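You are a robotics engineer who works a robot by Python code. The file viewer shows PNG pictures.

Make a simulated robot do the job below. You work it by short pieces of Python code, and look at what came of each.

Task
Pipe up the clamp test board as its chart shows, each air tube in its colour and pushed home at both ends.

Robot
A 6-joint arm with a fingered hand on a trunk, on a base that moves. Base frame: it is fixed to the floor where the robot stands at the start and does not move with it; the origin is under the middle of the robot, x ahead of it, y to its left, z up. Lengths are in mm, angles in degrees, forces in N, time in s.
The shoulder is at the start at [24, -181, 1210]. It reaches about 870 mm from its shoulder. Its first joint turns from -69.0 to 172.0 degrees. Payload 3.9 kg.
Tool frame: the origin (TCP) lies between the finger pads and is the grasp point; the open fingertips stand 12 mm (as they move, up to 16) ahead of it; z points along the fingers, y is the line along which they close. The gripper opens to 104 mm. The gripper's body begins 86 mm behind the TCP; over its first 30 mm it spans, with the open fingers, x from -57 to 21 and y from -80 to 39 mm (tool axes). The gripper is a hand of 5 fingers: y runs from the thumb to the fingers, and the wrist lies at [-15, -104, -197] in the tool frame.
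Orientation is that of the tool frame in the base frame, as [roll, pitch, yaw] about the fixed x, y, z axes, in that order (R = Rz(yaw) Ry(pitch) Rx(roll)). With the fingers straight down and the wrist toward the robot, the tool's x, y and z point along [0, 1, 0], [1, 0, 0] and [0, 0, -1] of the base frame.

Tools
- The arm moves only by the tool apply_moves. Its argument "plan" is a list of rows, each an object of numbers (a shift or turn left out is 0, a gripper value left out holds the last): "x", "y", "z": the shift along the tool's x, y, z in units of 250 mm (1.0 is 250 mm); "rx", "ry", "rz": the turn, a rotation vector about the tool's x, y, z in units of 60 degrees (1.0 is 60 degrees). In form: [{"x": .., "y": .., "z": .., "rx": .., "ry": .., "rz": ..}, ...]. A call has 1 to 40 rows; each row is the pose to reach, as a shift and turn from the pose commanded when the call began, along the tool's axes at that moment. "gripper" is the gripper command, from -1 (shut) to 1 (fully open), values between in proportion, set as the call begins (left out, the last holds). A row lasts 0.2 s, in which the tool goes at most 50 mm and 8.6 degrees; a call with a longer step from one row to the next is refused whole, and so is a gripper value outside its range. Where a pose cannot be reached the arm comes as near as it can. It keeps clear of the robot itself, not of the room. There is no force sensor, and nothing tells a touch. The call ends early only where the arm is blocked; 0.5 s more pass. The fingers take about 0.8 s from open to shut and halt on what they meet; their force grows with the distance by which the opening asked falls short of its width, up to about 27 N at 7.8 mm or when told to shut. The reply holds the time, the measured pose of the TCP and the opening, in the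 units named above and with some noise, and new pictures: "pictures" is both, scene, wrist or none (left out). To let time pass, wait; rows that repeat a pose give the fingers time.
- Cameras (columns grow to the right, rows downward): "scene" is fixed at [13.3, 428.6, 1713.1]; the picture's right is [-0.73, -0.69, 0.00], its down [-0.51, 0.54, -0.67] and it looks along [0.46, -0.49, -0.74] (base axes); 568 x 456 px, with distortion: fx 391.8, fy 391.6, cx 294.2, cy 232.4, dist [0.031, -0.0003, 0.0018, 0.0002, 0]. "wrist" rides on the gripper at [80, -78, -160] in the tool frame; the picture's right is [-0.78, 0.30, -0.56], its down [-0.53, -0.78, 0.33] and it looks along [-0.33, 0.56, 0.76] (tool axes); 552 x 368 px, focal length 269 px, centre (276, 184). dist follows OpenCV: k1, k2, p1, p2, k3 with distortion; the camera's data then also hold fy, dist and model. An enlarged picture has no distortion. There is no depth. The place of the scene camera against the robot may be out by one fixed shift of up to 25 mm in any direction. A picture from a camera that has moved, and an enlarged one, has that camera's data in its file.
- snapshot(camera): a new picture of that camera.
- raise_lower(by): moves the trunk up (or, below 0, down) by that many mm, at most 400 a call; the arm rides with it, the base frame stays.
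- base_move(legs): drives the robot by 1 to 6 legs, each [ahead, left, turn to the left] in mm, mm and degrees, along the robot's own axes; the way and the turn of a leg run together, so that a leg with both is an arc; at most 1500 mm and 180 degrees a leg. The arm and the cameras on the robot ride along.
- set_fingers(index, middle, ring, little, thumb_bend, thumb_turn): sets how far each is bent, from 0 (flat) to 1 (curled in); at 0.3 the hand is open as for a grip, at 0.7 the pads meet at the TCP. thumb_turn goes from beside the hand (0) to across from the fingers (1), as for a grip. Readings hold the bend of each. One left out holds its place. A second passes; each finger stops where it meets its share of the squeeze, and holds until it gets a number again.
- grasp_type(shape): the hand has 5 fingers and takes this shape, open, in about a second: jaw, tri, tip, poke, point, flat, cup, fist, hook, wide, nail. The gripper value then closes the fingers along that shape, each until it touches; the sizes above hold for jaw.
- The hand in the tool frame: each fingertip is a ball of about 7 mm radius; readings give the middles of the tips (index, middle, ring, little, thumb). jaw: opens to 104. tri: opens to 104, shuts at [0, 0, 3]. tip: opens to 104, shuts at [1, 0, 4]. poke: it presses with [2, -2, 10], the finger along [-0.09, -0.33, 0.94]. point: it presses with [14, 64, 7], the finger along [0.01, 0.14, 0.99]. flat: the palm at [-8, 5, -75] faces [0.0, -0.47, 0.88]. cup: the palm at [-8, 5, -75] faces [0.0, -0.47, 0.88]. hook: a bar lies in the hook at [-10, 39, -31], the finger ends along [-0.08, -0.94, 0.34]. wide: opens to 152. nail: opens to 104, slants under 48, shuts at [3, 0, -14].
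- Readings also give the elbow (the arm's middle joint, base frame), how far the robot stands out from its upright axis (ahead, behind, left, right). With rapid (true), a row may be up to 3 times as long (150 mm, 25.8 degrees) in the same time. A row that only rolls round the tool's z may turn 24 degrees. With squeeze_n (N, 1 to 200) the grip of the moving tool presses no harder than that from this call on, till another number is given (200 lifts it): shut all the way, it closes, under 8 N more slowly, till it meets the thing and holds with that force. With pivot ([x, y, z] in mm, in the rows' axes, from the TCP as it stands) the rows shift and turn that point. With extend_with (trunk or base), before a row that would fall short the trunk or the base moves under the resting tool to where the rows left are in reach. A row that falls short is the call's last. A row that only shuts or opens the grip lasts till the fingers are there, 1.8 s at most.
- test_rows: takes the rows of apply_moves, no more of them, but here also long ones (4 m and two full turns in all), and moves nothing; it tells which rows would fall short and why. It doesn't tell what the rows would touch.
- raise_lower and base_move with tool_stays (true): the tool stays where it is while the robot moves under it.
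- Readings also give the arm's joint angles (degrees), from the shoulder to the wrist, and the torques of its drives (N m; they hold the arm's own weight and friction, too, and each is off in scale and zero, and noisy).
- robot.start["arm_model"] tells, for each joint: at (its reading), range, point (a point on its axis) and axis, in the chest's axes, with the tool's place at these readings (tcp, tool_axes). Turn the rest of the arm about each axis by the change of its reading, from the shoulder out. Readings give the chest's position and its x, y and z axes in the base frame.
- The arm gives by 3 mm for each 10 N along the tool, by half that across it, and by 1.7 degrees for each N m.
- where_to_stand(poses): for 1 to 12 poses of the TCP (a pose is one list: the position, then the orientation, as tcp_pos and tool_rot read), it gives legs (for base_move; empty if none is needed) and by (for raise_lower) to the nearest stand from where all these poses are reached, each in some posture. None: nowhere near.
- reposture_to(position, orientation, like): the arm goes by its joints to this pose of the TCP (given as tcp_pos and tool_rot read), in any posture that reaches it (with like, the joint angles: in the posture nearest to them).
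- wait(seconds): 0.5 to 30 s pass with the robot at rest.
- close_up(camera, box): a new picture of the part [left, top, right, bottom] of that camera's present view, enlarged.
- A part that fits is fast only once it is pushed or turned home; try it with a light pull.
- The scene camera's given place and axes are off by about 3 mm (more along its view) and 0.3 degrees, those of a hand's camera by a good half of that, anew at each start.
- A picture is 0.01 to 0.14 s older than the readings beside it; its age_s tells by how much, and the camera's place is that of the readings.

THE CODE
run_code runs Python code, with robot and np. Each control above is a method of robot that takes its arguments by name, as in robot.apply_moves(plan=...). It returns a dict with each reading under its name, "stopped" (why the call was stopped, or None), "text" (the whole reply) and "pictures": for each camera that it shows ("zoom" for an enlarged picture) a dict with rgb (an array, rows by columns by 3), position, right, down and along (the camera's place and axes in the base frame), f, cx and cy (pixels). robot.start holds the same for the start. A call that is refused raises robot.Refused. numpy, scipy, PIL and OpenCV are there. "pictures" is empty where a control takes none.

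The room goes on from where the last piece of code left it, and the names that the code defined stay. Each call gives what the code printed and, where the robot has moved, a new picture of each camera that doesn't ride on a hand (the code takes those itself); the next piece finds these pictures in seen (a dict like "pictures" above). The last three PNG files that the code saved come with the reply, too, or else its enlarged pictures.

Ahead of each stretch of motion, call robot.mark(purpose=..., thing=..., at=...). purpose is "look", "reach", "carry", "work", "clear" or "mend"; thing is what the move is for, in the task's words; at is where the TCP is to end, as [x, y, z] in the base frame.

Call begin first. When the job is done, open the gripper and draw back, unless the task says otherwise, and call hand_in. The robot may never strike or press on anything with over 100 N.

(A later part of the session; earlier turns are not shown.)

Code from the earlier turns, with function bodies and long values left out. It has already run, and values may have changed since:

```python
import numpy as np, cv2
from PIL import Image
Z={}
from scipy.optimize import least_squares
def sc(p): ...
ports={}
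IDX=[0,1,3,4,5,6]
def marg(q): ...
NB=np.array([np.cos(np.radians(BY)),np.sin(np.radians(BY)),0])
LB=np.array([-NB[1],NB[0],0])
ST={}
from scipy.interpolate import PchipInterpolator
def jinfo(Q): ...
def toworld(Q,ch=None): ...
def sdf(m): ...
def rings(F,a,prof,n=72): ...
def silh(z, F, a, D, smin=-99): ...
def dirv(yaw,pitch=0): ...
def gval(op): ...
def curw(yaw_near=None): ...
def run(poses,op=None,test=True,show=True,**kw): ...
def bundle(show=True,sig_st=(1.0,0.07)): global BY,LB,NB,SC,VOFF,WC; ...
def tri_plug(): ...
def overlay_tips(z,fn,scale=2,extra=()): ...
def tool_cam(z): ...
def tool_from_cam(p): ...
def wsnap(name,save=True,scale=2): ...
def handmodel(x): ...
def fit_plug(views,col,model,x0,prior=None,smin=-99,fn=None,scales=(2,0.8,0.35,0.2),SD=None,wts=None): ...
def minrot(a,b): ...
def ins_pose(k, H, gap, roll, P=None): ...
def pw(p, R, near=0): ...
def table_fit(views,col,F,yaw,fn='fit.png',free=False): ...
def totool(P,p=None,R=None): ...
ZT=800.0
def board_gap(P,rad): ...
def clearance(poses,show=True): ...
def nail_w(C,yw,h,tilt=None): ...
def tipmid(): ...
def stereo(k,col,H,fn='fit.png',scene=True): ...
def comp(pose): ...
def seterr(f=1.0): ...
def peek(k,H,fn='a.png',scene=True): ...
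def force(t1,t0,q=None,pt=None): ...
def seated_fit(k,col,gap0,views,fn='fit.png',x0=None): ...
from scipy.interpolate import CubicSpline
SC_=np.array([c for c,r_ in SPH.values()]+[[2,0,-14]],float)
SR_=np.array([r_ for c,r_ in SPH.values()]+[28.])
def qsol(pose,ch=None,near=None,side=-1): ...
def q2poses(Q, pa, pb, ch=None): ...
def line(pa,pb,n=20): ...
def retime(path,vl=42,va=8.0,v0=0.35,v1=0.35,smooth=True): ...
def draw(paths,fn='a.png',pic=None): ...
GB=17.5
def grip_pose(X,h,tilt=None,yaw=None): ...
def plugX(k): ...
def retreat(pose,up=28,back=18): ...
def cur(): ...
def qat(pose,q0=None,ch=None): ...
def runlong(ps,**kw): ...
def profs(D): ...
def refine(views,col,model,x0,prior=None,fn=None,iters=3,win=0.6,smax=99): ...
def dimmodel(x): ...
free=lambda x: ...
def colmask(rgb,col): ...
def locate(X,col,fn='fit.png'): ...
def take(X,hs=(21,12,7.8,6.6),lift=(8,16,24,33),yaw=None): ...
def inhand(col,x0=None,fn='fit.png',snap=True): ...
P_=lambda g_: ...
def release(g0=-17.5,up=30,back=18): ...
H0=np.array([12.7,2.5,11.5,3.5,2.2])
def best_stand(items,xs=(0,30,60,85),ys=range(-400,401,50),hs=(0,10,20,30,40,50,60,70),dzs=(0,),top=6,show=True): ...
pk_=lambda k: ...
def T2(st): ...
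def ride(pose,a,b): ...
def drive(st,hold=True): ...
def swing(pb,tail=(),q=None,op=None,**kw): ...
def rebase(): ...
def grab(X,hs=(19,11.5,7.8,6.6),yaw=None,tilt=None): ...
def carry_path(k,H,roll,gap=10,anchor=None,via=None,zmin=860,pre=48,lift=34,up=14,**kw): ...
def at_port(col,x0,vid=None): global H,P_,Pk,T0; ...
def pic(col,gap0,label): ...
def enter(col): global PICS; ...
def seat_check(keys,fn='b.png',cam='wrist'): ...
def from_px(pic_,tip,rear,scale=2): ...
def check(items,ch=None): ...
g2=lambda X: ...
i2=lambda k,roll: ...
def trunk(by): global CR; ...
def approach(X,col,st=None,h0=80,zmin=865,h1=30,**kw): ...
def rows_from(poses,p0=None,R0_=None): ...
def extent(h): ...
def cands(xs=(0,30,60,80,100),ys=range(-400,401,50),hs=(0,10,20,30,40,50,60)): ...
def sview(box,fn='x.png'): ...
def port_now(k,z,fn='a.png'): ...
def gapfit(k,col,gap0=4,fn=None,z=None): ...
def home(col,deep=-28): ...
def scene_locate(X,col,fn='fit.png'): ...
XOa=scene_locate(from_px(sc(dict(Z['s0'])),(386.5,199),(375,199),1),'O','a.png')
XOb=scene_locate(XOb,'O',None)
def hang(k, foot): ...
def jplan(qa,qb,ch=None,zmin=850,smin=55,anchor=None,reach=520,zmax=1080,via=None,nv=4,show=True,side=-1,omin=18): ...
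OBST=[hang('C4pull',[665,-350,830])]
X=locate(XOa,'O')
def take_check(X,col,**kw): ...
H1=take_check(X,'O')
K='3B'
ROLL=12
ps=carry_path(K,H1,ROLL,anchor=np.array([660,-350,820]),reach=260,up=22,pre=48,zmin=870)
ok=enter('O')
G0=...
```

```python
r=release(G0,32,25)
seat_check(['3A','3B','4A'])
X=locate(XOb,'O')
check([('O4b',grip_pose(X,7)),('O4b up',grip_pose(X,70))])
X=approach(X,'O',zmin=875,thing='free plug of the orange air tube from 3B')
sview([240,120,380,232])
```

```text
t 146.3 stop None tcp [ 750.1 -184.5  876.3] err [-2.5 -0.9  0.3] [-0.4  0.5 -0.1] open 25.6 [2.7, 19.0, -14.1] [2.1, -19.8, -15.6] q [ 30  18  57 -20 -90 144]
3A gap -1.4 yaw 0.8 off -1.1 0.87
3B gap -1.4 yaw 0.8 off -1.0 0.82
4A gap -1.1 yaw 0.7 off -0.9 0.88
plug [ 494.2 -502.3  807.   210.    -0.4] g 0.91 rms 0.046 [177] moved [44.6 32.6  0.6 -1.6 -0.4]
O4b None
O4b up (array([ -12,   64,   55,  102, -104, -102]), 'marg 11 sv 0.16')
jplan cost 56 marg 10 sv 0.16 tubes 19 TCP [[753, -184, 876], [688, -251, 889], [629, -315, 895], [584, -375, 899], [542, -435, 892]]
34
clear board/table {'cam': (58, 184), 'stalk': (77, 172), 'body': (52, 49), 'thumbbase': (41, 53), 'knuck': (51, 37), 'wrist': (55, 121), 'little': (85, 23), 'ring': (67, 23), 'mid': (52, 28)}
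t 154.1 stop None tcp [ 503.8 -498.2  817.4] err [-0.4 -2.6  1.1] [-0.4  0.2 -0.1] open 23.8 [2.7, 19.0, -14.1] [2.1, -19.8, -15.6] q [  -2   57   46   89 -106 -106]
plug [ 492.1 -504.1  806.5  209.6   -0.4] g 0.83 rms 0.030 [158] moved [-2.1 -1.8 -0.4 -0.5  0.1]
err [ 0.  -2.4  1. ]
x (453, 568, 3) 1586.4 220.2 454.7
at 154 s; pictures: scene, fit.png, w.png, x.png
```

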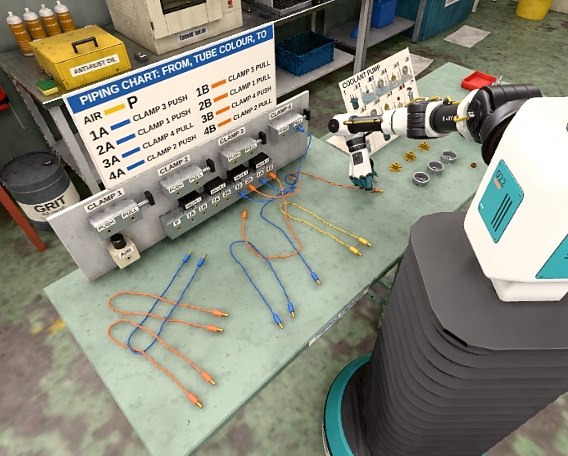

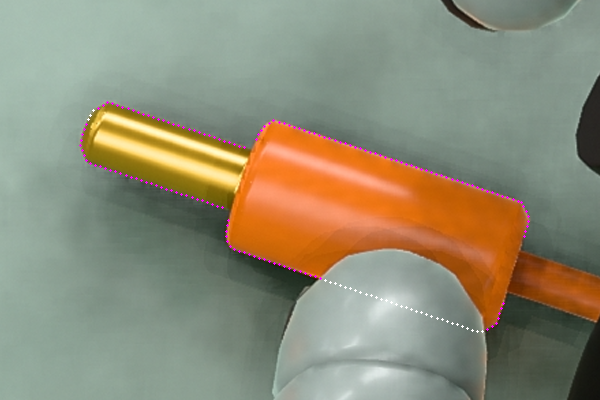

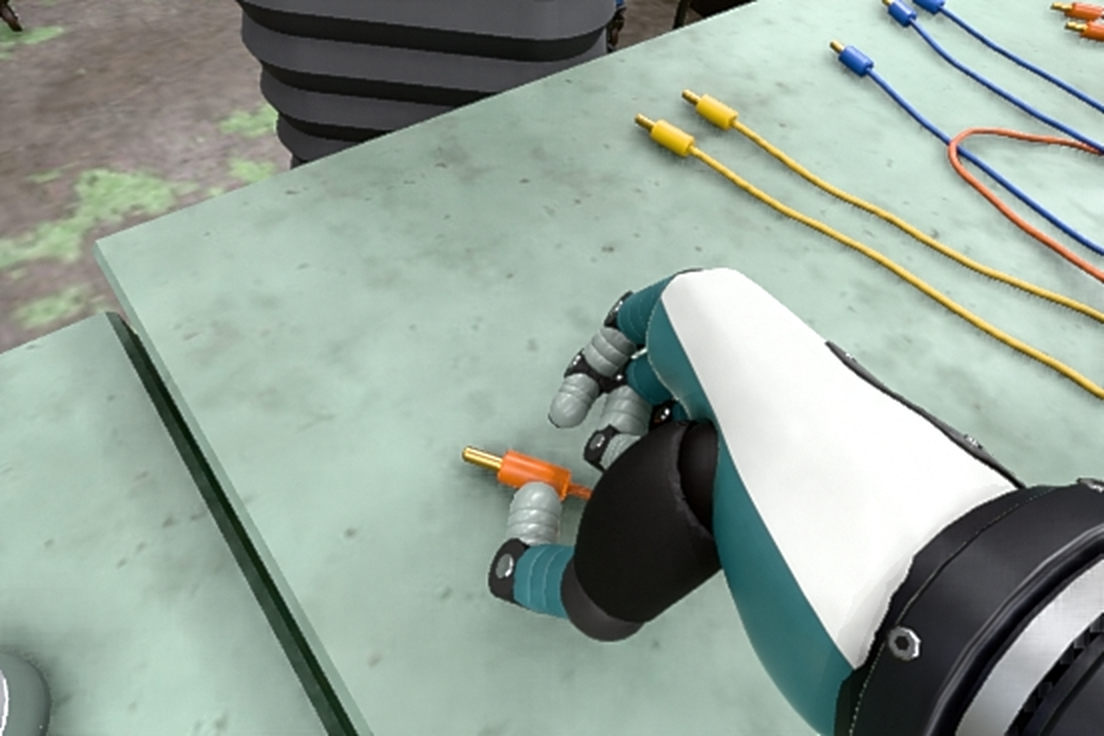

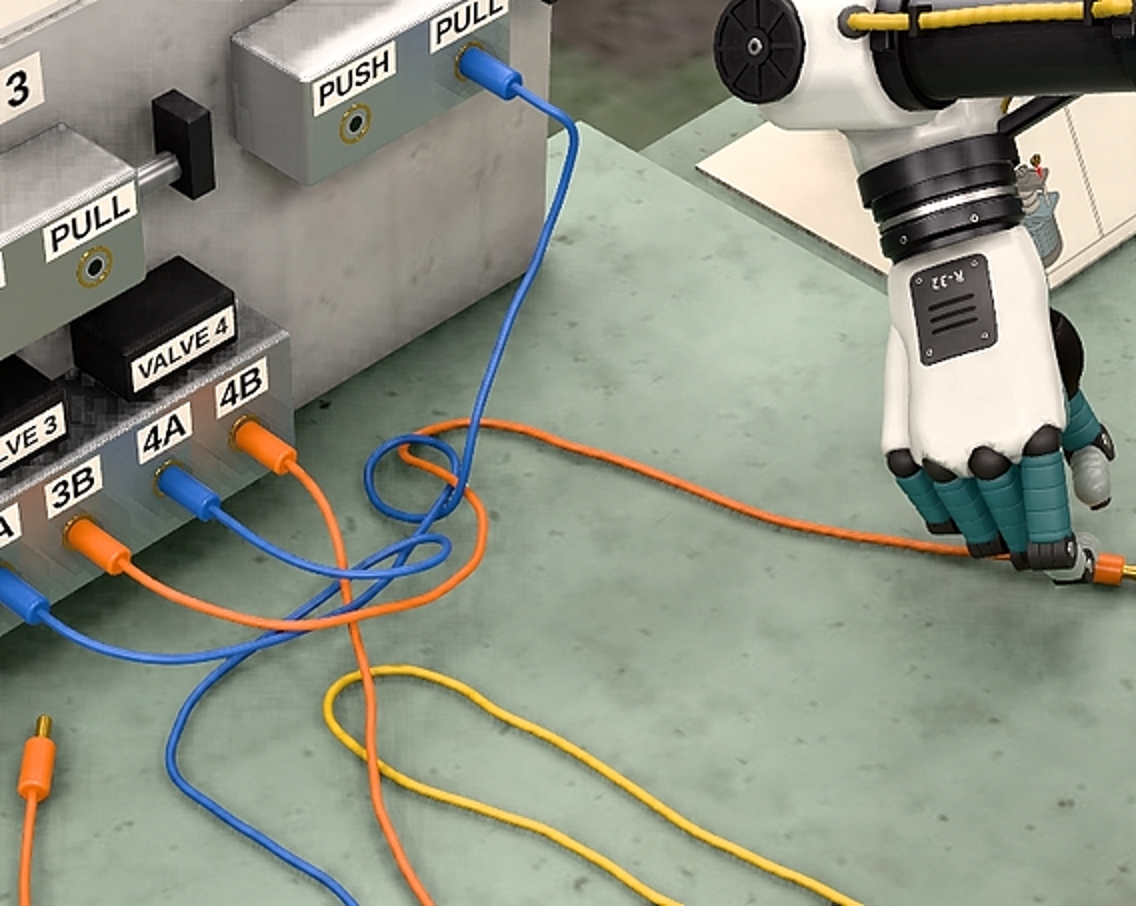

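```python
print(robot.test_rows(plan=rows_from([grip_pose(X,h) for h in (19,11,6.6)],*cur()))['text'][:250])
for dz in (0,-10,-18): check([('%d'%dz,grip_pose(X,6.6))],(ST['ch'][0]+[0,0,dz],ST['ch'][1]))
print('tips height',[round((ST['p']+ST['R']@t)[2]-ZT,1) for t in ST['tips'][[0,4]]], totool(X[:3]-GB*dirv(X[3])))
```

```text
every row is in reach
fingertips at the last pose, as now bent (base frame): [[497.0, -478.0, 808.0], [531.0, -485.0, 831.0], [549.0, -478.0, 831.0], [560.0, -473.0, 830.0], [516.0, -512.0, 809.0]]
0 None
-10 (array([   9,   52,   31,   78, -107, -114]), 'marg 8 sv 0.05')
-18 (array([   3,   55,   39,   84, -107, -110]), 'marg 8 sv 0.09')
tips height [np.float64(30.7), np.float64(31.9)] [-8.8  0.7  7.3]
at 154 s; pictures: scene
```

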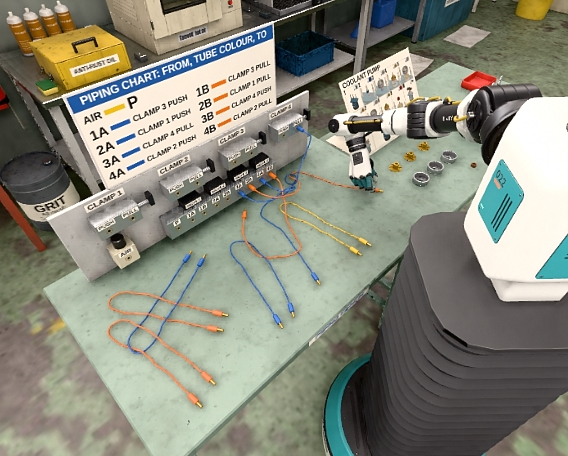

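```python
trunk(-14)
H1=take_check(X,'O',hs=(12,8,6.6))
K='C4push';ROLL=-3
for roll in (-10,-3,5,12): check([('%d'%roll,ins_pose(K,H1,34,roll)),('  in',ins_pose(K,H1,-30,roll))])
```

```text
t 155.1 stop None tcp [504.1, -499.0, 805.8] [-179.7, -30.4, -150.2] open 23.8 idx [2.7, 19.0, -14.1] thumb [2.1, -19.8, -15.6] 
  q [-2.3, 57.3, 0.0, 46.1, 89.8, -106.2, -105.8] base [35.2, -164.8, 45.0] chest [16.8, -192.0, 1308.2]
[ -32.2   -6.2 1308.2] [ 0.3  0.3 -0. ] [-411.0, 46.0]
t 156.1 stop None tcp [ 502.9 -496.6  793.7] err [0.8 0.9 0.8] [0.6 0.1 0.4] open 24.1 [2.7, 19.0, -14.1] [3.1, -19.1, -15.4] q [   3   55   40   85 -107 -110]
t 157.5 stop None tcp [ 503.3 -498.7  793.6] err [ 1.2 -1.2  0.7] [0.6 0.1 0.4] open 9.2 [4.1, 9.9, -13.5] [2.4, -12.7, -15.9] q [   3   55   39   84 -107 -111]
in hand [13.6, 2.8, 13.6, 3.1, 0.3] g 0.85 rms 0.036 [161] tip [29.5  3.6 13.7] off tips [ 0.6  0.5 -0.8]
err [ 1.7  0.8 -0.9]
-10 (array([  14,   33,   82,  -21, -110,  130]), 'marg 5 sv 0.40')
  in (array([ 28,  33,  61, -25, -99, 128]), 'marg 16 sv 0.34')
-3 (array([  12,   37,   87,  -11, -111,  135]), 'marg 4 sv 0.37')
  in (array([  25,   35,   66,  -16, -100,  130]), 'marg 15 sv 0.34')
5 (array([   8,   43,   92,    3, -110,  142]), 'marg 5 sv 0.31')
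  in (array([  22,   39,   72,   -4, -100,  133]), 'marg 15 sv 0.33')
12 (array([   3,   50,   97,   17, -106,  151]), 'marg 9 sv 0.25')
  in (array([ 19,  44,  76,   7, -99, 137]), 'marg 16 sv 0.31')
at 157 s; pictures: scene, fit.png
```

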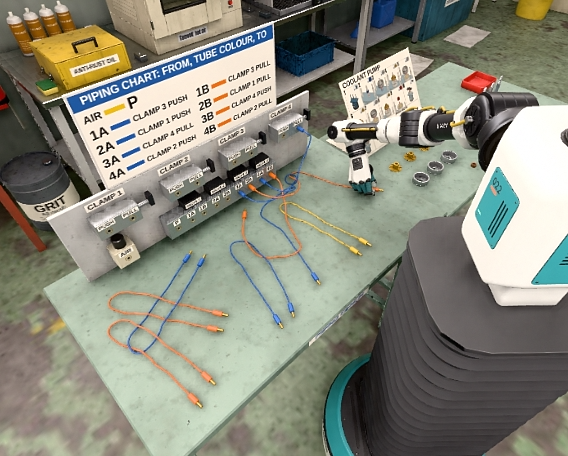

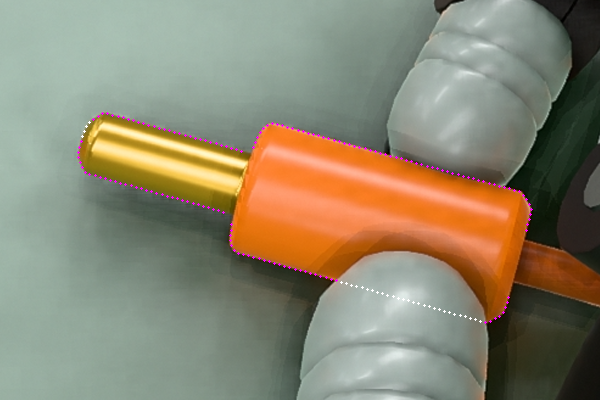

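```python
robot.mark(purpose='carry',thing='orange air tube plug to clamp 4 PUSH',at=ins_pose(K,H1,-16,ROLL)[0].tolist())
trunk(40)
ROLL=0;OBST=[hang('C4pull',[690,-345,850])]
ps=carry_path(K,H1,ROLL,anchor=np.array([700,-350,830]),reach=270,up=0,pre=44,zmin=870,lift=0)
r=runlong(ps);at_port('O',H1)
sview([230,90,400,226])
```

```text
t 158.6 stop None tcp [503.0, -497.3, 831.9] [179.2, -29.6, -149.8] open 7.9 idx [2.5, 10.7, -14.2] thumb [3.8, -12.8, -15.1] 
  q [2.2, 54.6, 0.0, 39.9, 85.0, -106.7, -110.0] base [35.2, -164.8, 45.0] chest [17.5, -194.0, 1348.3]
[ -33.2   -8.1 1348.3] [ 0.3  0.  -0. ] [-451.0, 6.0]
jplan cost 75 marg 7 sv 0.06 tubes 17 TCP [[503, -496, 831], [539, -486, 888], [581, -468, 911], [616, -437, 918], [655, -381, 934]]
38
clear board/table {'cam': (61, 202), 'stalk': (99, 190), 'body': (62, 66), 'thumbbase': (47, 71), 'knuck': (56, 54), 'wrist': (51, 140), 'little': (89, 39), 'ring': (71, 39), 'mid': (57, 45)}
t 167.4 stop None tcp [ 737.2 -337.7  963.5] err [-2.8 -0.2  1.8] [-0.2  0.   0. ] open 7.9 [2.5, 10.7, -14.2] [3.8, -12.8, -15.1] q [  14   35   78  -10 -103  137]
in hand [13.9, 2.6, 12.2, 4.1, 3.0] g 0.82 rms 0.044 [160] tip [29.8  3.8 13. ] off tips [ 1.1  0.3 -3. ]
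port C4push score 0.92 across -0.02
err [-1.5  0.5  0.3]
x (453, 568, 3) 1308.2 214.8 474.6
at 167 s; pictures: scene, w.png, a.png, x.png
```

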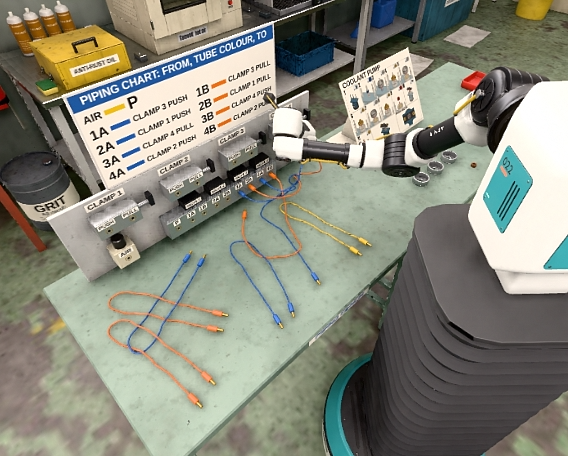

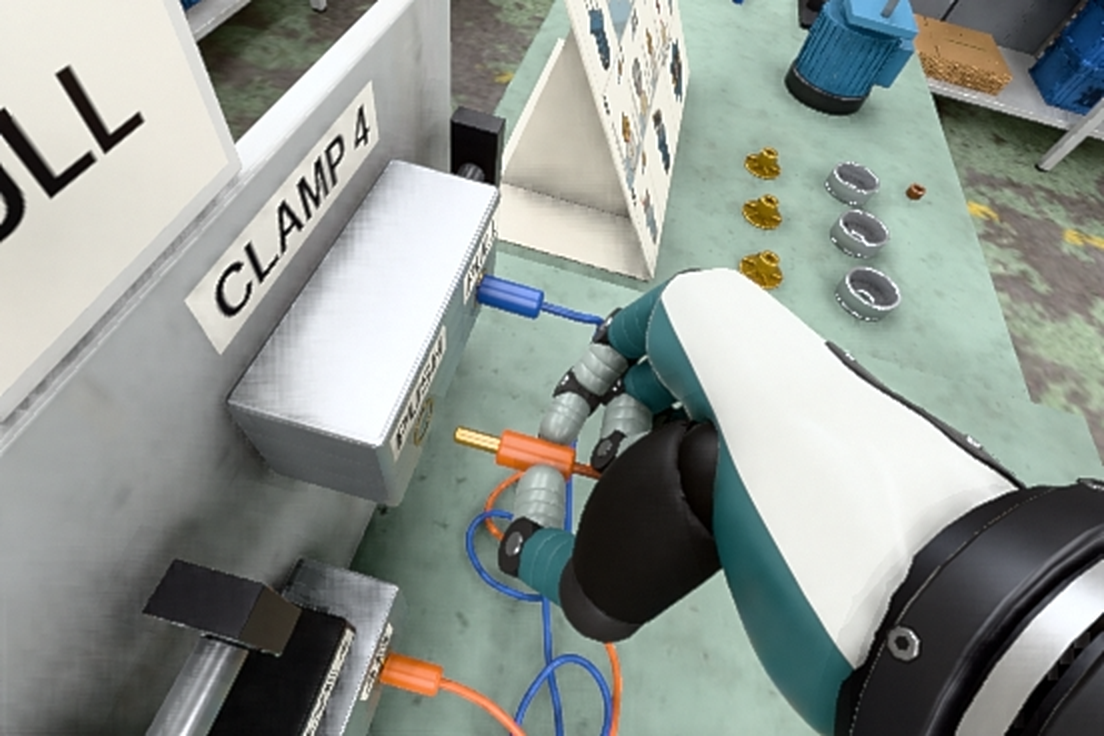

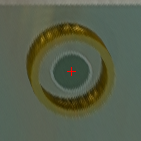

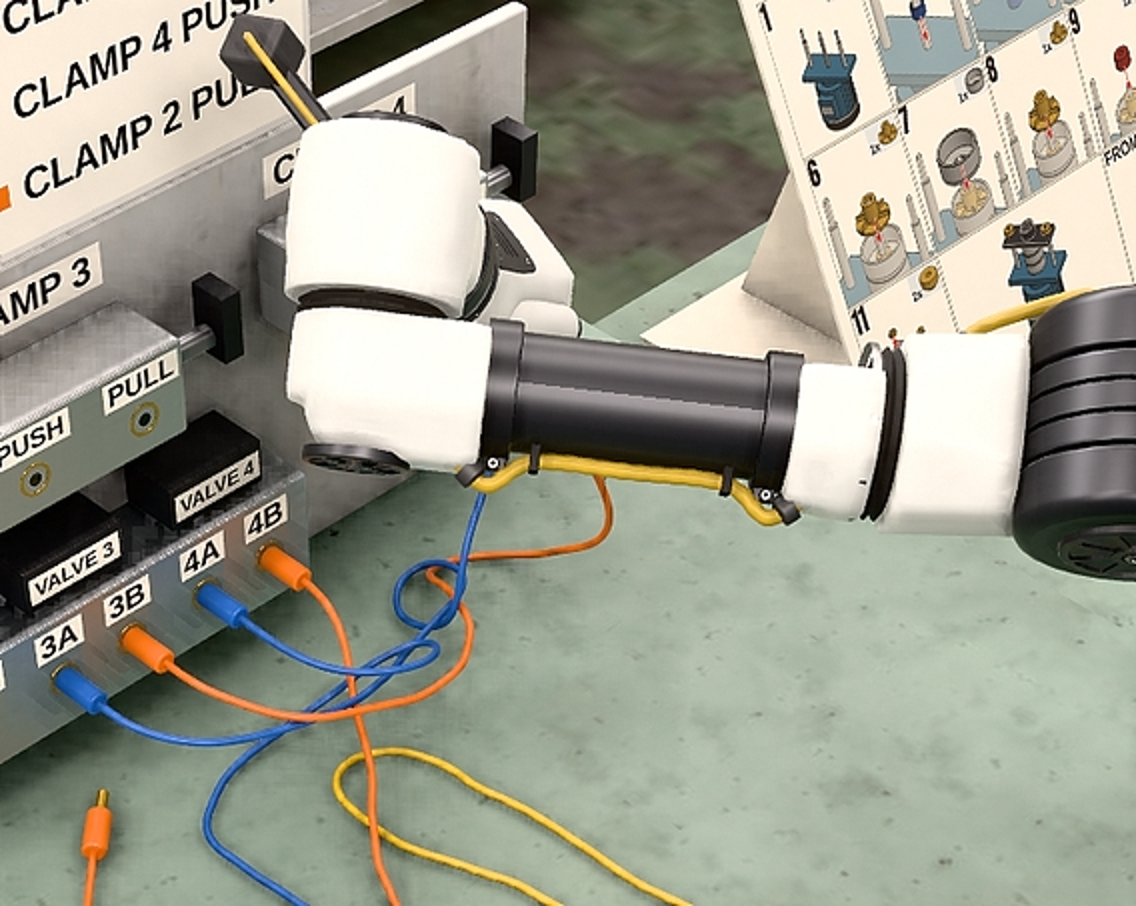

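```python
def finish(col,up=32,back=25):
    ok=enter(col);print('entered',ok)
    if not ok: return False
    G0=home(col);print('rest',G0)
    if G0 is None: return False
    release(G0,up,back);seat_check([K]);Image.fromarray(Z['wh']['rgb']).resize((1104,736),Image.LANCZOS).save('w.png');return True
print(finish('O',30,20))
```

```text
clear board/table {'cam': (30, 331), 'stalk': (72, 321), 'body': (35, 199), 'thumbbase': (19, 202), 'knuck': (26, 187), 'wrist': (93, 274), 'little': (57, 173), 'ring': (40, 172), 'mid': (25, 177)}
t 169.1 stop None tcp [ 756.2 -337.5  965.2] err [-0.1  0.8  1.8] [-0.1  0.2  0.1] open 8.0 [2.5, 10.7, -14.2] [3.8, -13.3, -15.6] q [  18   35   73  -12 -100  135]
C4push gap 11.9 yaw -0.9 off -0.6 0.62
    in gap 11.9 hand 10.7 force [2.4 0.8 1. ]
entered True
t 171.1 stop None tcp [ 770.6 -339.5  963.6] err [-7.1 -0.3  0.2] [-0.   0.3  0. ] open 5.2 [3.6, 9.0, -13.7] [0.2, -11.5, -16.8] q [ 22  34  66 -13 -96 134]
C4push gap -1.0 yaw 0.5 off -0.2 0.59
    push gap -1.0 hand -4.9 force [19.4 -2.7  1.6]
t 171.9 stop None tcp [ 767.5 -338.8  962.9] err [ 2.5 -0.2 -0.5] [-0.1  0.1  0.2] open 4.5 [4.6, 9.4, -13.1] [2.0, -11.8, -15.5] q [ 20  35  69 -12 -98 134]
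C4push gap -0.8 yaw -0.8 off -0.5 0.54
    pull gap -0.8 hand -2.6 force [-4.3  1.6  2.2]
rest -18.446357683421784
t 173.2 stop None tcp [ 750.  -334.3  996.5] err [0.1 2.3 2.1] [-0.1  0.   0.2] open 24.3 [1.7, 18.4, -13.8] [2.3, -19.2, -15.9] q [  17   37   79  -10 -105  134]
C4push gap -0.1 yaw -0.9 off 0.7 0.87
True
at 173 s; pictures: scene, ins.png, b.png, w.png
```

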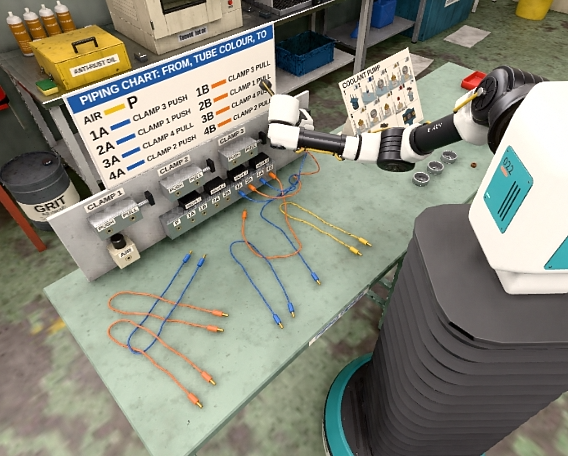

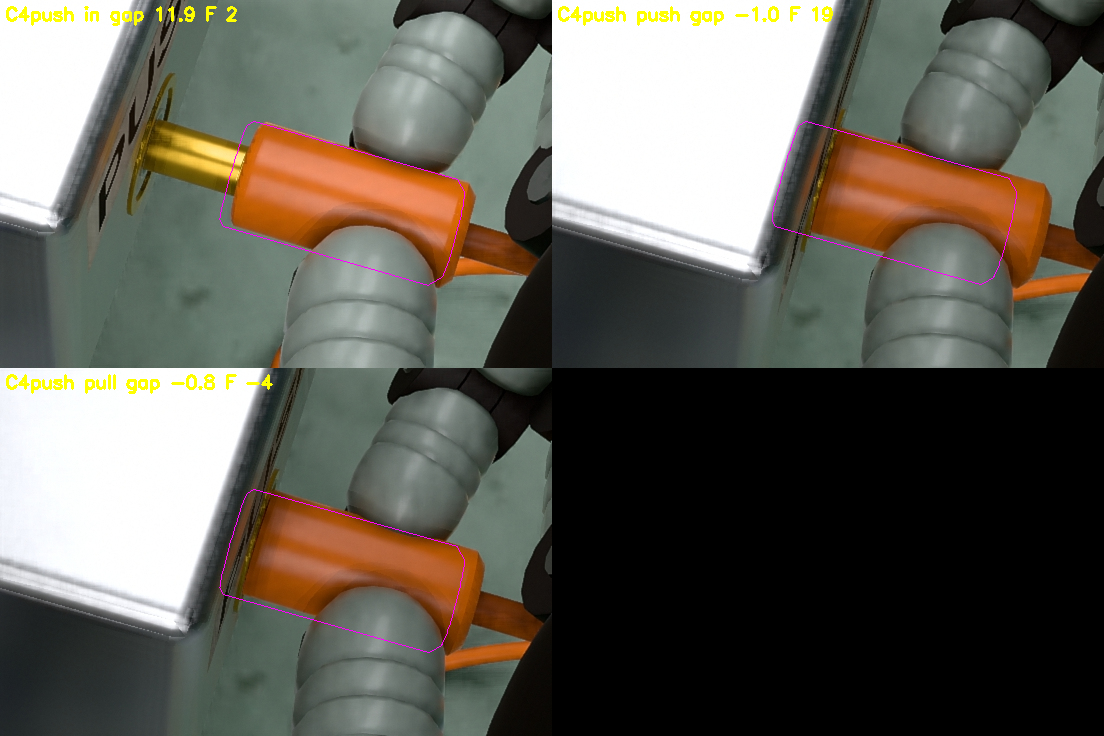

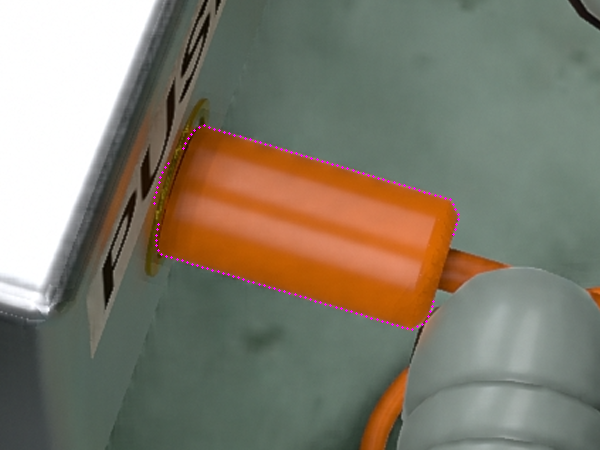

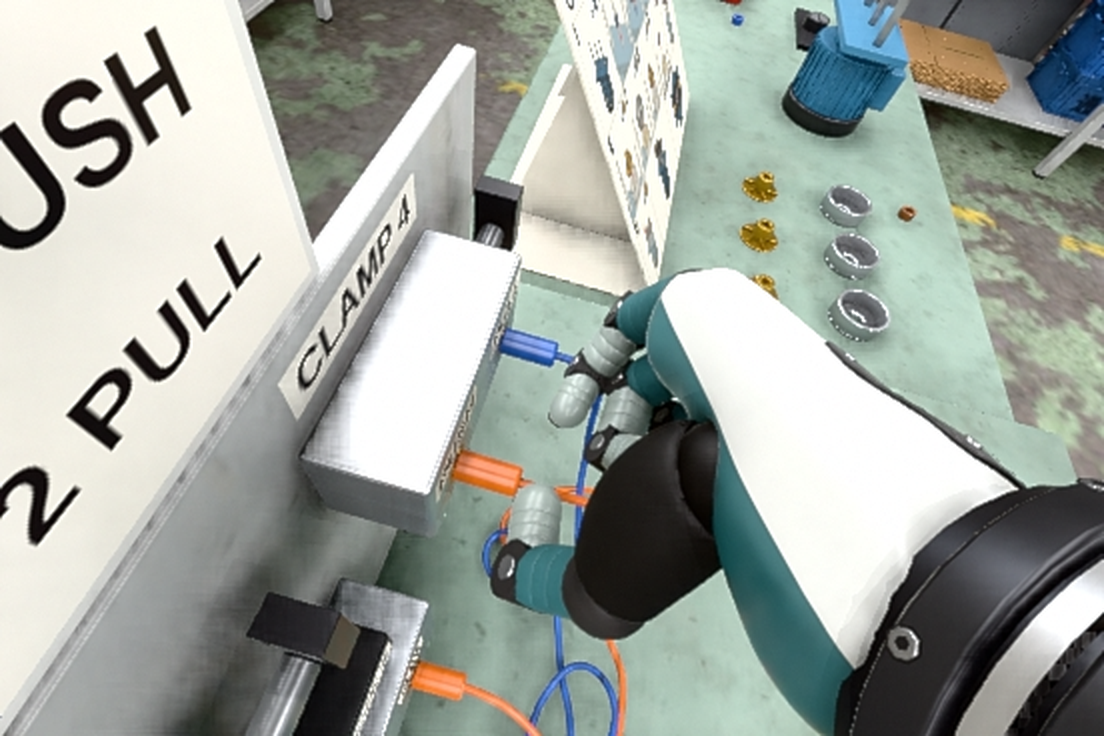

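```python
XS={}
for k in ['B2a','B2b','O1a','O1b','O2a','O2b','B1a','B1b','Ya','Yb','B3a']:
    X_=plugX(k);print(k,end=' ');XS[k]=scene_locate(X_,k[0],None)
XS['O3a']=scene_locate(from_px(sc(Z['s0']),(245.2,208.5),(244.3,219.5),1),'O','a.png')
sview([90,180,390,420])
kw=dict(xs=(0,20,40,60,80),ys=range(-100,451,25),hs=range(0,65,5),dzs=(0,-35,-70,-105),top=5)
print('B2b+2A');best_stand(g2(XS['B2b'])+i2('2A',15),**kw)
print('O1b+1B');best_stand(g2(XS['O1b'])+i2('1B',10),**kw)
XB1=XS['B1b'].copy();XB1[3]=-45
print('B1b+1A');best_stand(g2(XB1)+i2('1A',0),**kw)
print('all');best_stand(g2(XS['B2b'])+i2('2A',15)+g2(XS['O1b'])+i2('1B',10)+g2(XB1)+i2('1A',0),**kw);
```

```text
B2a scene plug [383.   89.5 164.2] [153]
B2b scene plug [381.8  43.7 149.7] [149]
O1a scene plug [ 378.5  351.1 -176.6] [186]
O1b scene plug [ 395.8  300.3 -175.4] [164]
O2a scene plug [ 484.3  208.  -149.1] [168]
O2b scene plug [ 508.8  172.2 -151.9] [169]
B1a scene plug [733.1 112.8 -66.1] [169]
B1b scene plug [691.3  94.3 -62.8] [166]
Ya scene plug [ 378.8 -233.4  179.6] [150]
Yb scene plug [ 380.3 -282.2 -176.1] [159]
B3a scene plug [400.2 -76.6 160.5] [156]
scene plug [ 746.4 -117.8  311.8] [149]
x (453, 568, 3) 745.2 385.6 99.5
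B2b+2A
(40, 25, 45, -35) [29 21 21 24] [[-32, 37, 115, 67, -43, -8], [-36, 46, 123, 65, -39, 3], [32, 24, 47, -12, -79, 142]]
(40, -25, 50, -35) [29 21 21 21] [[-30, 32, 115, 59, -44, -1], [-34, 39, 123, 56, -43, 9], [31, 25, 47, -11, -81, 146]]
(40, 0, 50, -35) [28 20 22 21] [[-35, 37, 116, 63, -39, -2], [-40, 46, 124, 59, -34, 10], [27, 28, 51, -8, -82, 146]]
(40, 0, 45, -35) [30 22 19 24] [[-28, 32, 114, 62, -49, -7], [-31, 38, 122, 61, -47, 3], [35, 22, 43, -15, -78, 143]]
(40, 75, 40, -35) [26 19 20 27] [[-33, 43, 113, 76, -43, -15], [-38, 54, 121, 76, -36, -5], [33, 24, 45, -13, -75, 138]]
O1b+1B
(40, 200, 45, -70) [26 24 23 22] [[0, 22, 101, 68, -89, -31], [0, 26, 109, 71, -91, -24], [18, 39, 61, 0, -83, 138]]
(40, 275, 40, -105) [26 27 22 22] [[-5, 33, 109, 78, -89, -30], [-5, 38, 116, 83, -88, -23], [19, 43, 62, 4, -82, 132]]
(40, 250, 40, -70) [23 22 22 26] [[-1, 24, 102, 70, -92, -35], [-1, 28, 109, 74, -93, -28], [23, 37, 55, -2, -78, 133]]
(40, 250, 40, -105) [22 22 23 22] [[-1, 27, 108, 73, -93, -29], [-1, 32, 114, 78, -93, -22], [22, 40, 62, 0, -84, 132]]
(40, 100, 50, -35) [29 25 22 21] [[9, 12, 87, 57, -86, -34], [8, 13, 95, 58, -90, -28], [23, 31, 52, -8, -82, 144]]
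B1b+1A
(40, 450, 30, -105) [14 12 11 25] [[33, 26, 39, -20, -95, 158], [31, 28, 50, -19, -103, 154], [40, 36, 31, -17, -62, 120]]
(40, 400, 25, -105) [11 13 11 28] [[43, 16, 29, -30, -93, 161], [40, 17, 42, -29, -102, 155], [47, 26, 26, -28, -63, 123]]
(40, 425, 30, -105) [13 10 14 26] [[34, 24, 40, -22, -97, 159], [32, 26, 50, -21, -105, 155], [38, 35, 35, -18, -66, 121]]
(20, 425, 35, -105) [12 11 10 23] [[34, 29, 37, -17, -95, 160], [31, 31, 48, -15, -104, 157], [39, 39, 28, -16, -62, 122]]
(40, 375, 25, -105) [10 12 12 29] [[44, 14, 27, -31, -94, 162], [41, 15, 41, -31, -103, 157], [47, 24, 28, -29, -65, 124]]
all
(0, -100, 0, 0) [-9 -9 -9 -9 -9 -9 -9 -9 -9 -9 -9 -9] [[23, -23, 54, 25, -75, -46], [20, -23, 66, 21, -84, -42], [80, -23, 2, -59, -51, 172]]
(0, -100, 0, -35) [-9 -9 -9 -9 -9 -9 -9 -9 -9 -9 -9 -9] [[20, -23, 64, 22, -82, -43], [18, -23, 74, 18, -90, -40], [86, -23, 2, -55, -44, 172]]
(0, -100, 0, -70) [-9 -9 -9 -9 -9 -9 -9 -9 -9 -9 -9 -9] [[19, -23, 72, 19, -89, -40], [18, -23, 81, 16, -96, -38], [64, -23, 2, -48, -55, 151]]
(0, -100, 0, -105) [-9 -9 -9 -9 -9 -9 -9 -9 -9 -9 -9 -9] [[18, -23, 80, 16, -95, -38], [18, -23, 87, 14, -102, -36], [52, -23, 31, -47, -72, 138]]
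(0, -100, 5, 0) [ 2 -9 -9 -9 -9 -9 -9 -9 -9 -9 -9 -9] [[20, -21, 60, 27, -76, -44], [18, -23, 71, 24, -84, -40], [83, -22, 2, -59, -46, 172]]
at 173 s; pictures: a.png, x.png
```

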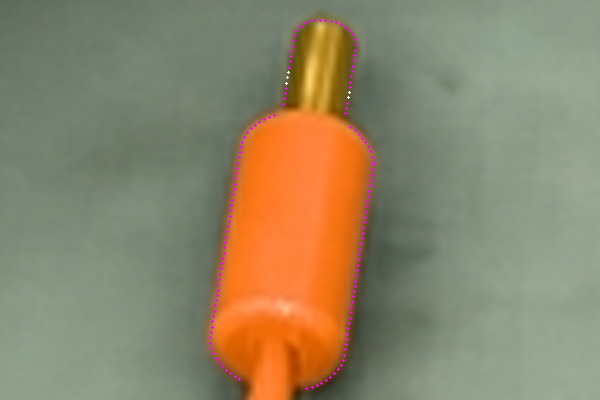

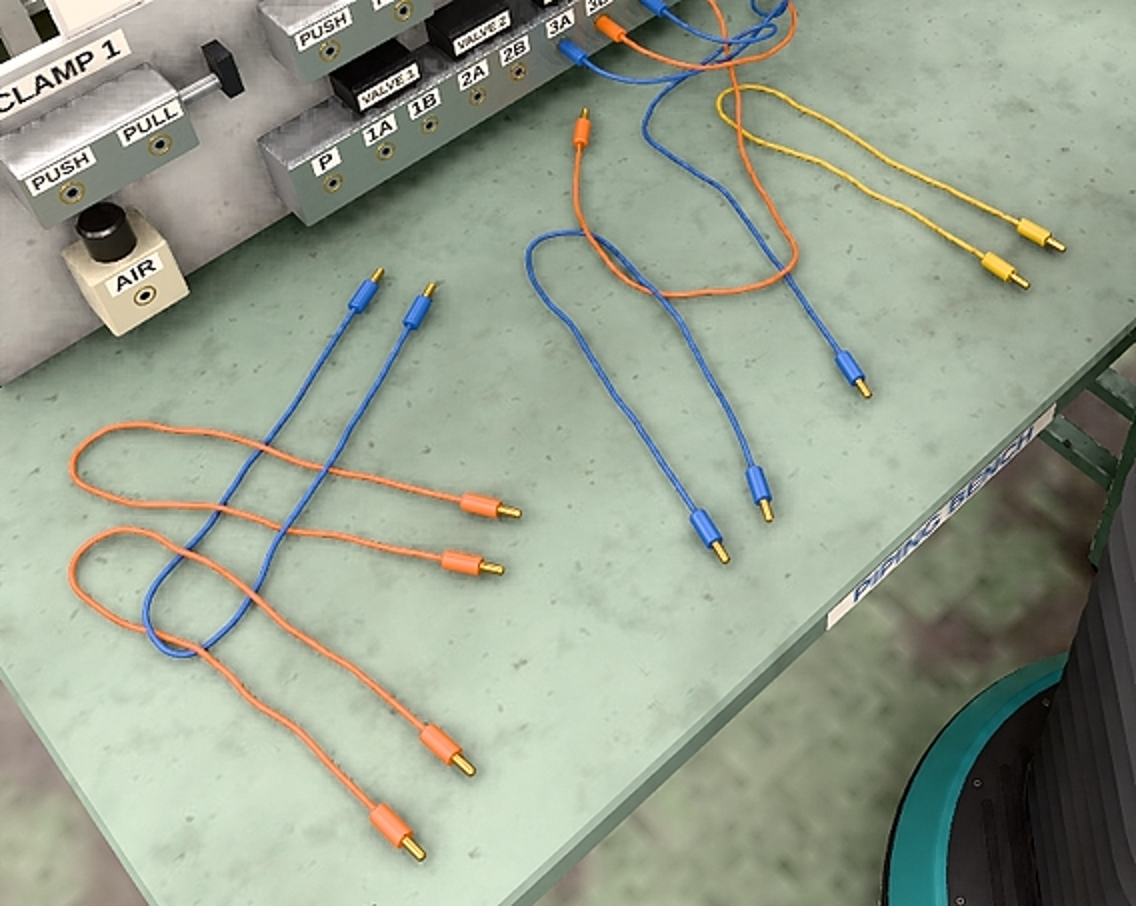

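```python
kw=dict(xs=(10,25,40),ys=range(-25,301,25),hs=range(20,56,5),dzs=(0,-20,-40,-70),top=8)
best_stand(g2(XS['B2b'])+i2('2A',15)+g2(XS['O1b'])+i2('1B',10),**kw);
```

```text
(40, 50, 45, -40) [24 18 22 23 24 21 17 23] [[-37, 44, 116, 72, -37, -8], [-44, 56, 124, 70, -28, 4], [28, 27, 51, -9, -80, 141]]
(40, 25, 50, -40) [24 16 23 20 27 24 19 20] [[-40, 44, 117, 67, -32, -2], [-47, 56, 125, 61, -23, 13], [24, 31, 56, -4, -83, 145]]
(40, 0, 50, -40) [27 19 22 21 25 25 16 20] [[-35, 38, 117, 63, -38, -1], [-40, 48, 125, 59, -34, 11], [27, 28, 52, -8, -83, 145]]
(40, -25, 55, -40) [26 19 23 16 28 28 17 18] [[-38, 38, 118, 58, -34, 6], [-43, 47, 125, 52, -30, 19], [23, 32, 56, -3, -85, 149]]
(40, 0, 45, -70) [23 16 23 18 19 19 17 19] [[-30, 37, 121, 61, -47, 1], [-34, 46, 128, 60, -43, 11], [33, 23, 52, -13, -85, 141]]
(40, 50, 50, -20) [20 16 22 19 29 26 18 22] [[-42, 46, 113, 76, -28, -10], [-50, 58, 121, 69, -19, 5], [21, 32, 53, -3, -79, 146]]
(40, 75, 45, -20) [22 16 20 24 26 23 16 26] [[-39, 46, 112, 80, -34, -17], [-46, 58, 120, 79, -24, -5], [26, 29, 49, -7, -76, 142]]
(40, 50, 40, -70) [24 16 23 21 19 16 17 21] [[-32, 44, 120, 70, -45, -5], [-37, 56, 127, 70, -37, 5], [34, 23, 51, -14, -82, 137]]
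at 173 s; pictures: none, as the robot has not moved
```

```python
OBST=[hang('C4pull',[690,-345,850]),hang('C4push',[640,-380,830])]
def approach(X,col,st=None,dz=0,h0=80,zmin=865,h1=30,yaw=None,**kw):
    robot.mark(purpose='reach',thing=kw.pop('thing','air tube plug'),at=grip_pose(X,7,yaw=yaw)[0].tolist())
    g=lambda h:grip_pose(X,h,yaw=yaw)
    if st is None and not dz:
        runlong(swing(g(h0),[g(h1)],zmin=zmin,**kw))
    else:
        hh=max(h0,h1-dz) if dz<=0 else h0;tgt=g(hh)
        runlong(swing(tgt if st is None else ride(tgt,st,ST['base']),zmin=zmin,**kw))
        if st is not None:
            r=drive(st);assert not r['stopped']
        if dz: trunk(dz)
        run(retime(line(cur(),g(h1)),v0=.5,v1=.5))
    X=locate(X,col);Image.fromarray(Z['wh']['rgb']).resize((1104,736),Image.LANCZOS).save('w.png');print('err',ST['p']-ST['cp']);rebase();return X
X=approach(XS['B2b'],'B',(36,50,45),dz=-35,h0=78,thing='blue air tube plug for 2A')
```

```text
jplan cost 36 marg 10 sv 0.20 tubes 22 TCP [[750, -337, 994], [691, -292, 978], [624, -256, 943], [549, -224, 911], [470, -196, 884]]
24
clear board/table {'cam': (55, 232), 'stalk': (97, 220), 'body': (73, 97), 'thumbbase': (59, 101), 'knuck': (60, 85), 'wrist': (119, 169), 'little': (82, 71), 'ring': (64, 71), 'mid': (50, 76)}
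t 179.3 stop None tcp [ 392.8 -174.7  863.8] err [ 1.1  1.8 -0.5] [ 0.   0.3 -0.1] open 23.3 [1.7, 18.4, -13.8] [2.3, -19.2, -15.9] q [-41  53 122  71 -32   1]
clear board/table {'cam': (406, 232), 'stalk': (384, 220), 'body': (301, 97), 'thumbbase': (357, 101), 'knuck': (307, 85), 'wrist': (288, 169), 'little': (328, 71), 'ring': (339, 71), 'mid': (347, 76)}
leg [152.5 151.3] 0.0
t 181.7 stop None tcp [394.4, 36.9, 864.1] [-179.8, -30.1, 149.8] open 23.3 idx [1.7, 18.4, -13.8] thumb [2.3, -19.2, -15.9] 
  q [-40.9, 53.2, 0.0, 121.6, 71.2, -31.4, 0.6] base [39.0, 45.6, 45.4] chest [15.8, 19.1, 1346.3]
ridden aim - measured [1.8 0.5 0.2]
t 182.8 stop None tcp [391.6, 35.6, 829.9] [-179.8, -30.1, 149.8] open 23.3 idx [1.7, 18.4, -13.8] thumb [2.3, -19.2, -15.9] 
  q [-41.0, 53.4, 0.0, 121.8, 71.1, -31.0, 0.7] base [39.0, 45.5, 45.4] chest [17.1, 19.3, 1313.0]
[ -34.    -2.8 1313. ] [ 0.2  0.3 -0.3] [-416.0, 41.0]
t 183.4 stop None tcp [392.6  39.9 816.3] err [ 0.1  1.6 -0. ] [0.1 0.4 0.2] open 23.3 [1.7, 18.4, -13.8] [2.3, -19.2, -15.9] q [-38  48 120  71 -35  -3]
plug [380.2  43.5 805.7 149.6   0.3] g 0.80 rms 0.032 [137] moved [-1.6 -0.2 -0.7 -0.1  0.3]
err [-0.3  1.1 -0.5]
at 183 s; pictures: scene, fit.png, w.png
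```

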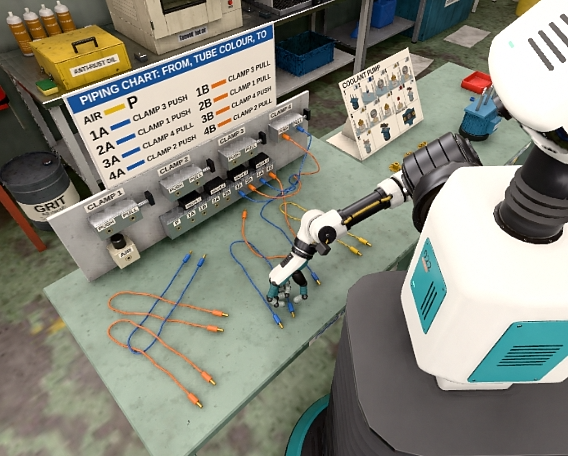

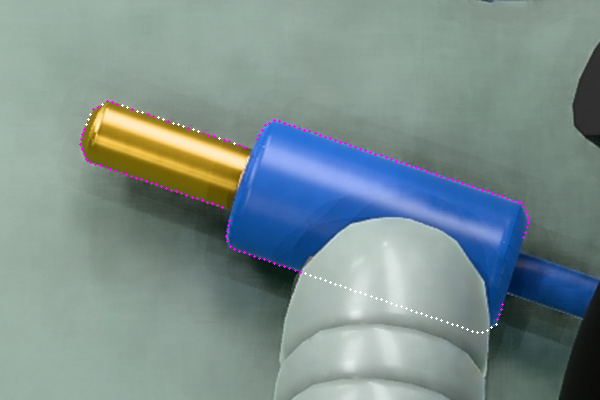

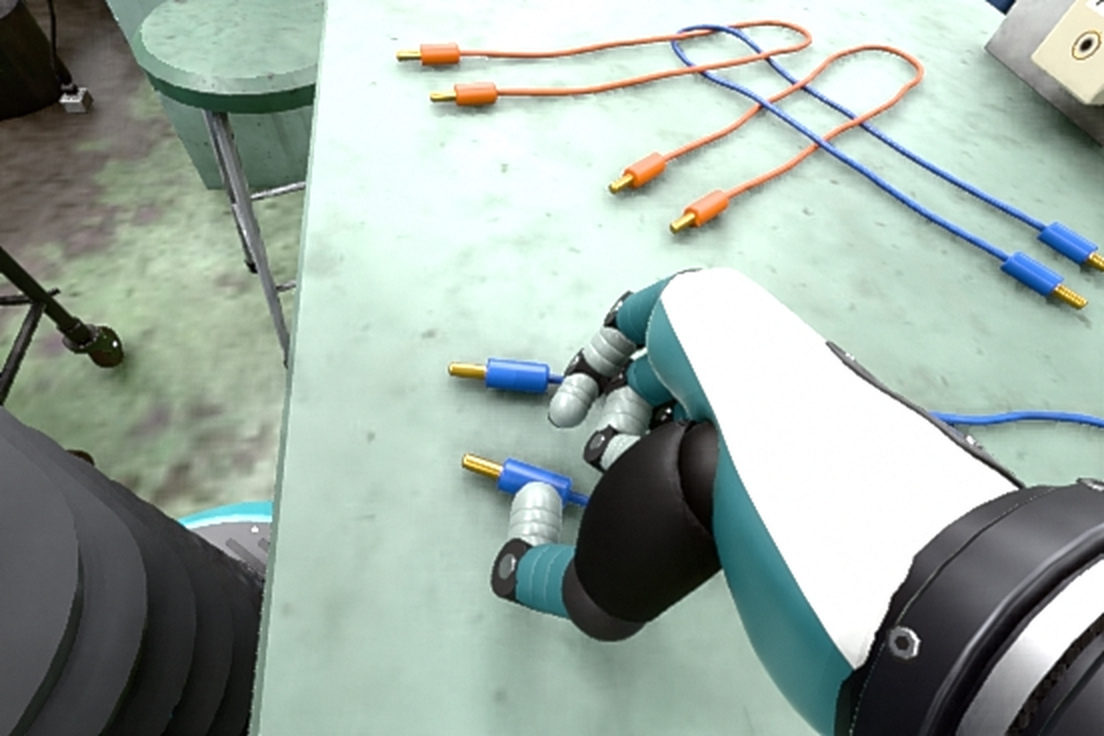

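```python
import inspect
H1=take_check(X,'B')
print(H1)
Image.fromarray(Z['wh']['rgb']).resize((1104,736),Image.LANCZOS).save('w.png')
```

```text
t 184.5 stop None tcp [391.6  37.1 794.2] err [ 0.7 -1.   1.3] [ 0.1 -0.5 -0.2] open 23.3 [1.7, 18.4, -13.8] [2.3, -19.2, -15.9] q [-36  44 116  71 -37  -8]
t 186.3 stop None tcp [391.3  36.8 793.8] err [ 0.4 -1.3  0.9] [ 0.1 -0.5 -0.2] open 8.5 [3.7, 8.7, -13.5] [2.3, -14.2, -15.4] q [-36  44 116  71 -37  -8]
in hand [12.9, 2.7, 12.4, 2.2, 0.4] g 0.80 rms 0.042 [133] tip [28.9  3.4 12.6] off tips [ 0.1 -0.7 -1.7]
err [ 0.8 -1.   1.7]
[12.9  2.4 12.7  3.2  3.4]
at 186 s; pictures: scene, fit.png, w.png
```

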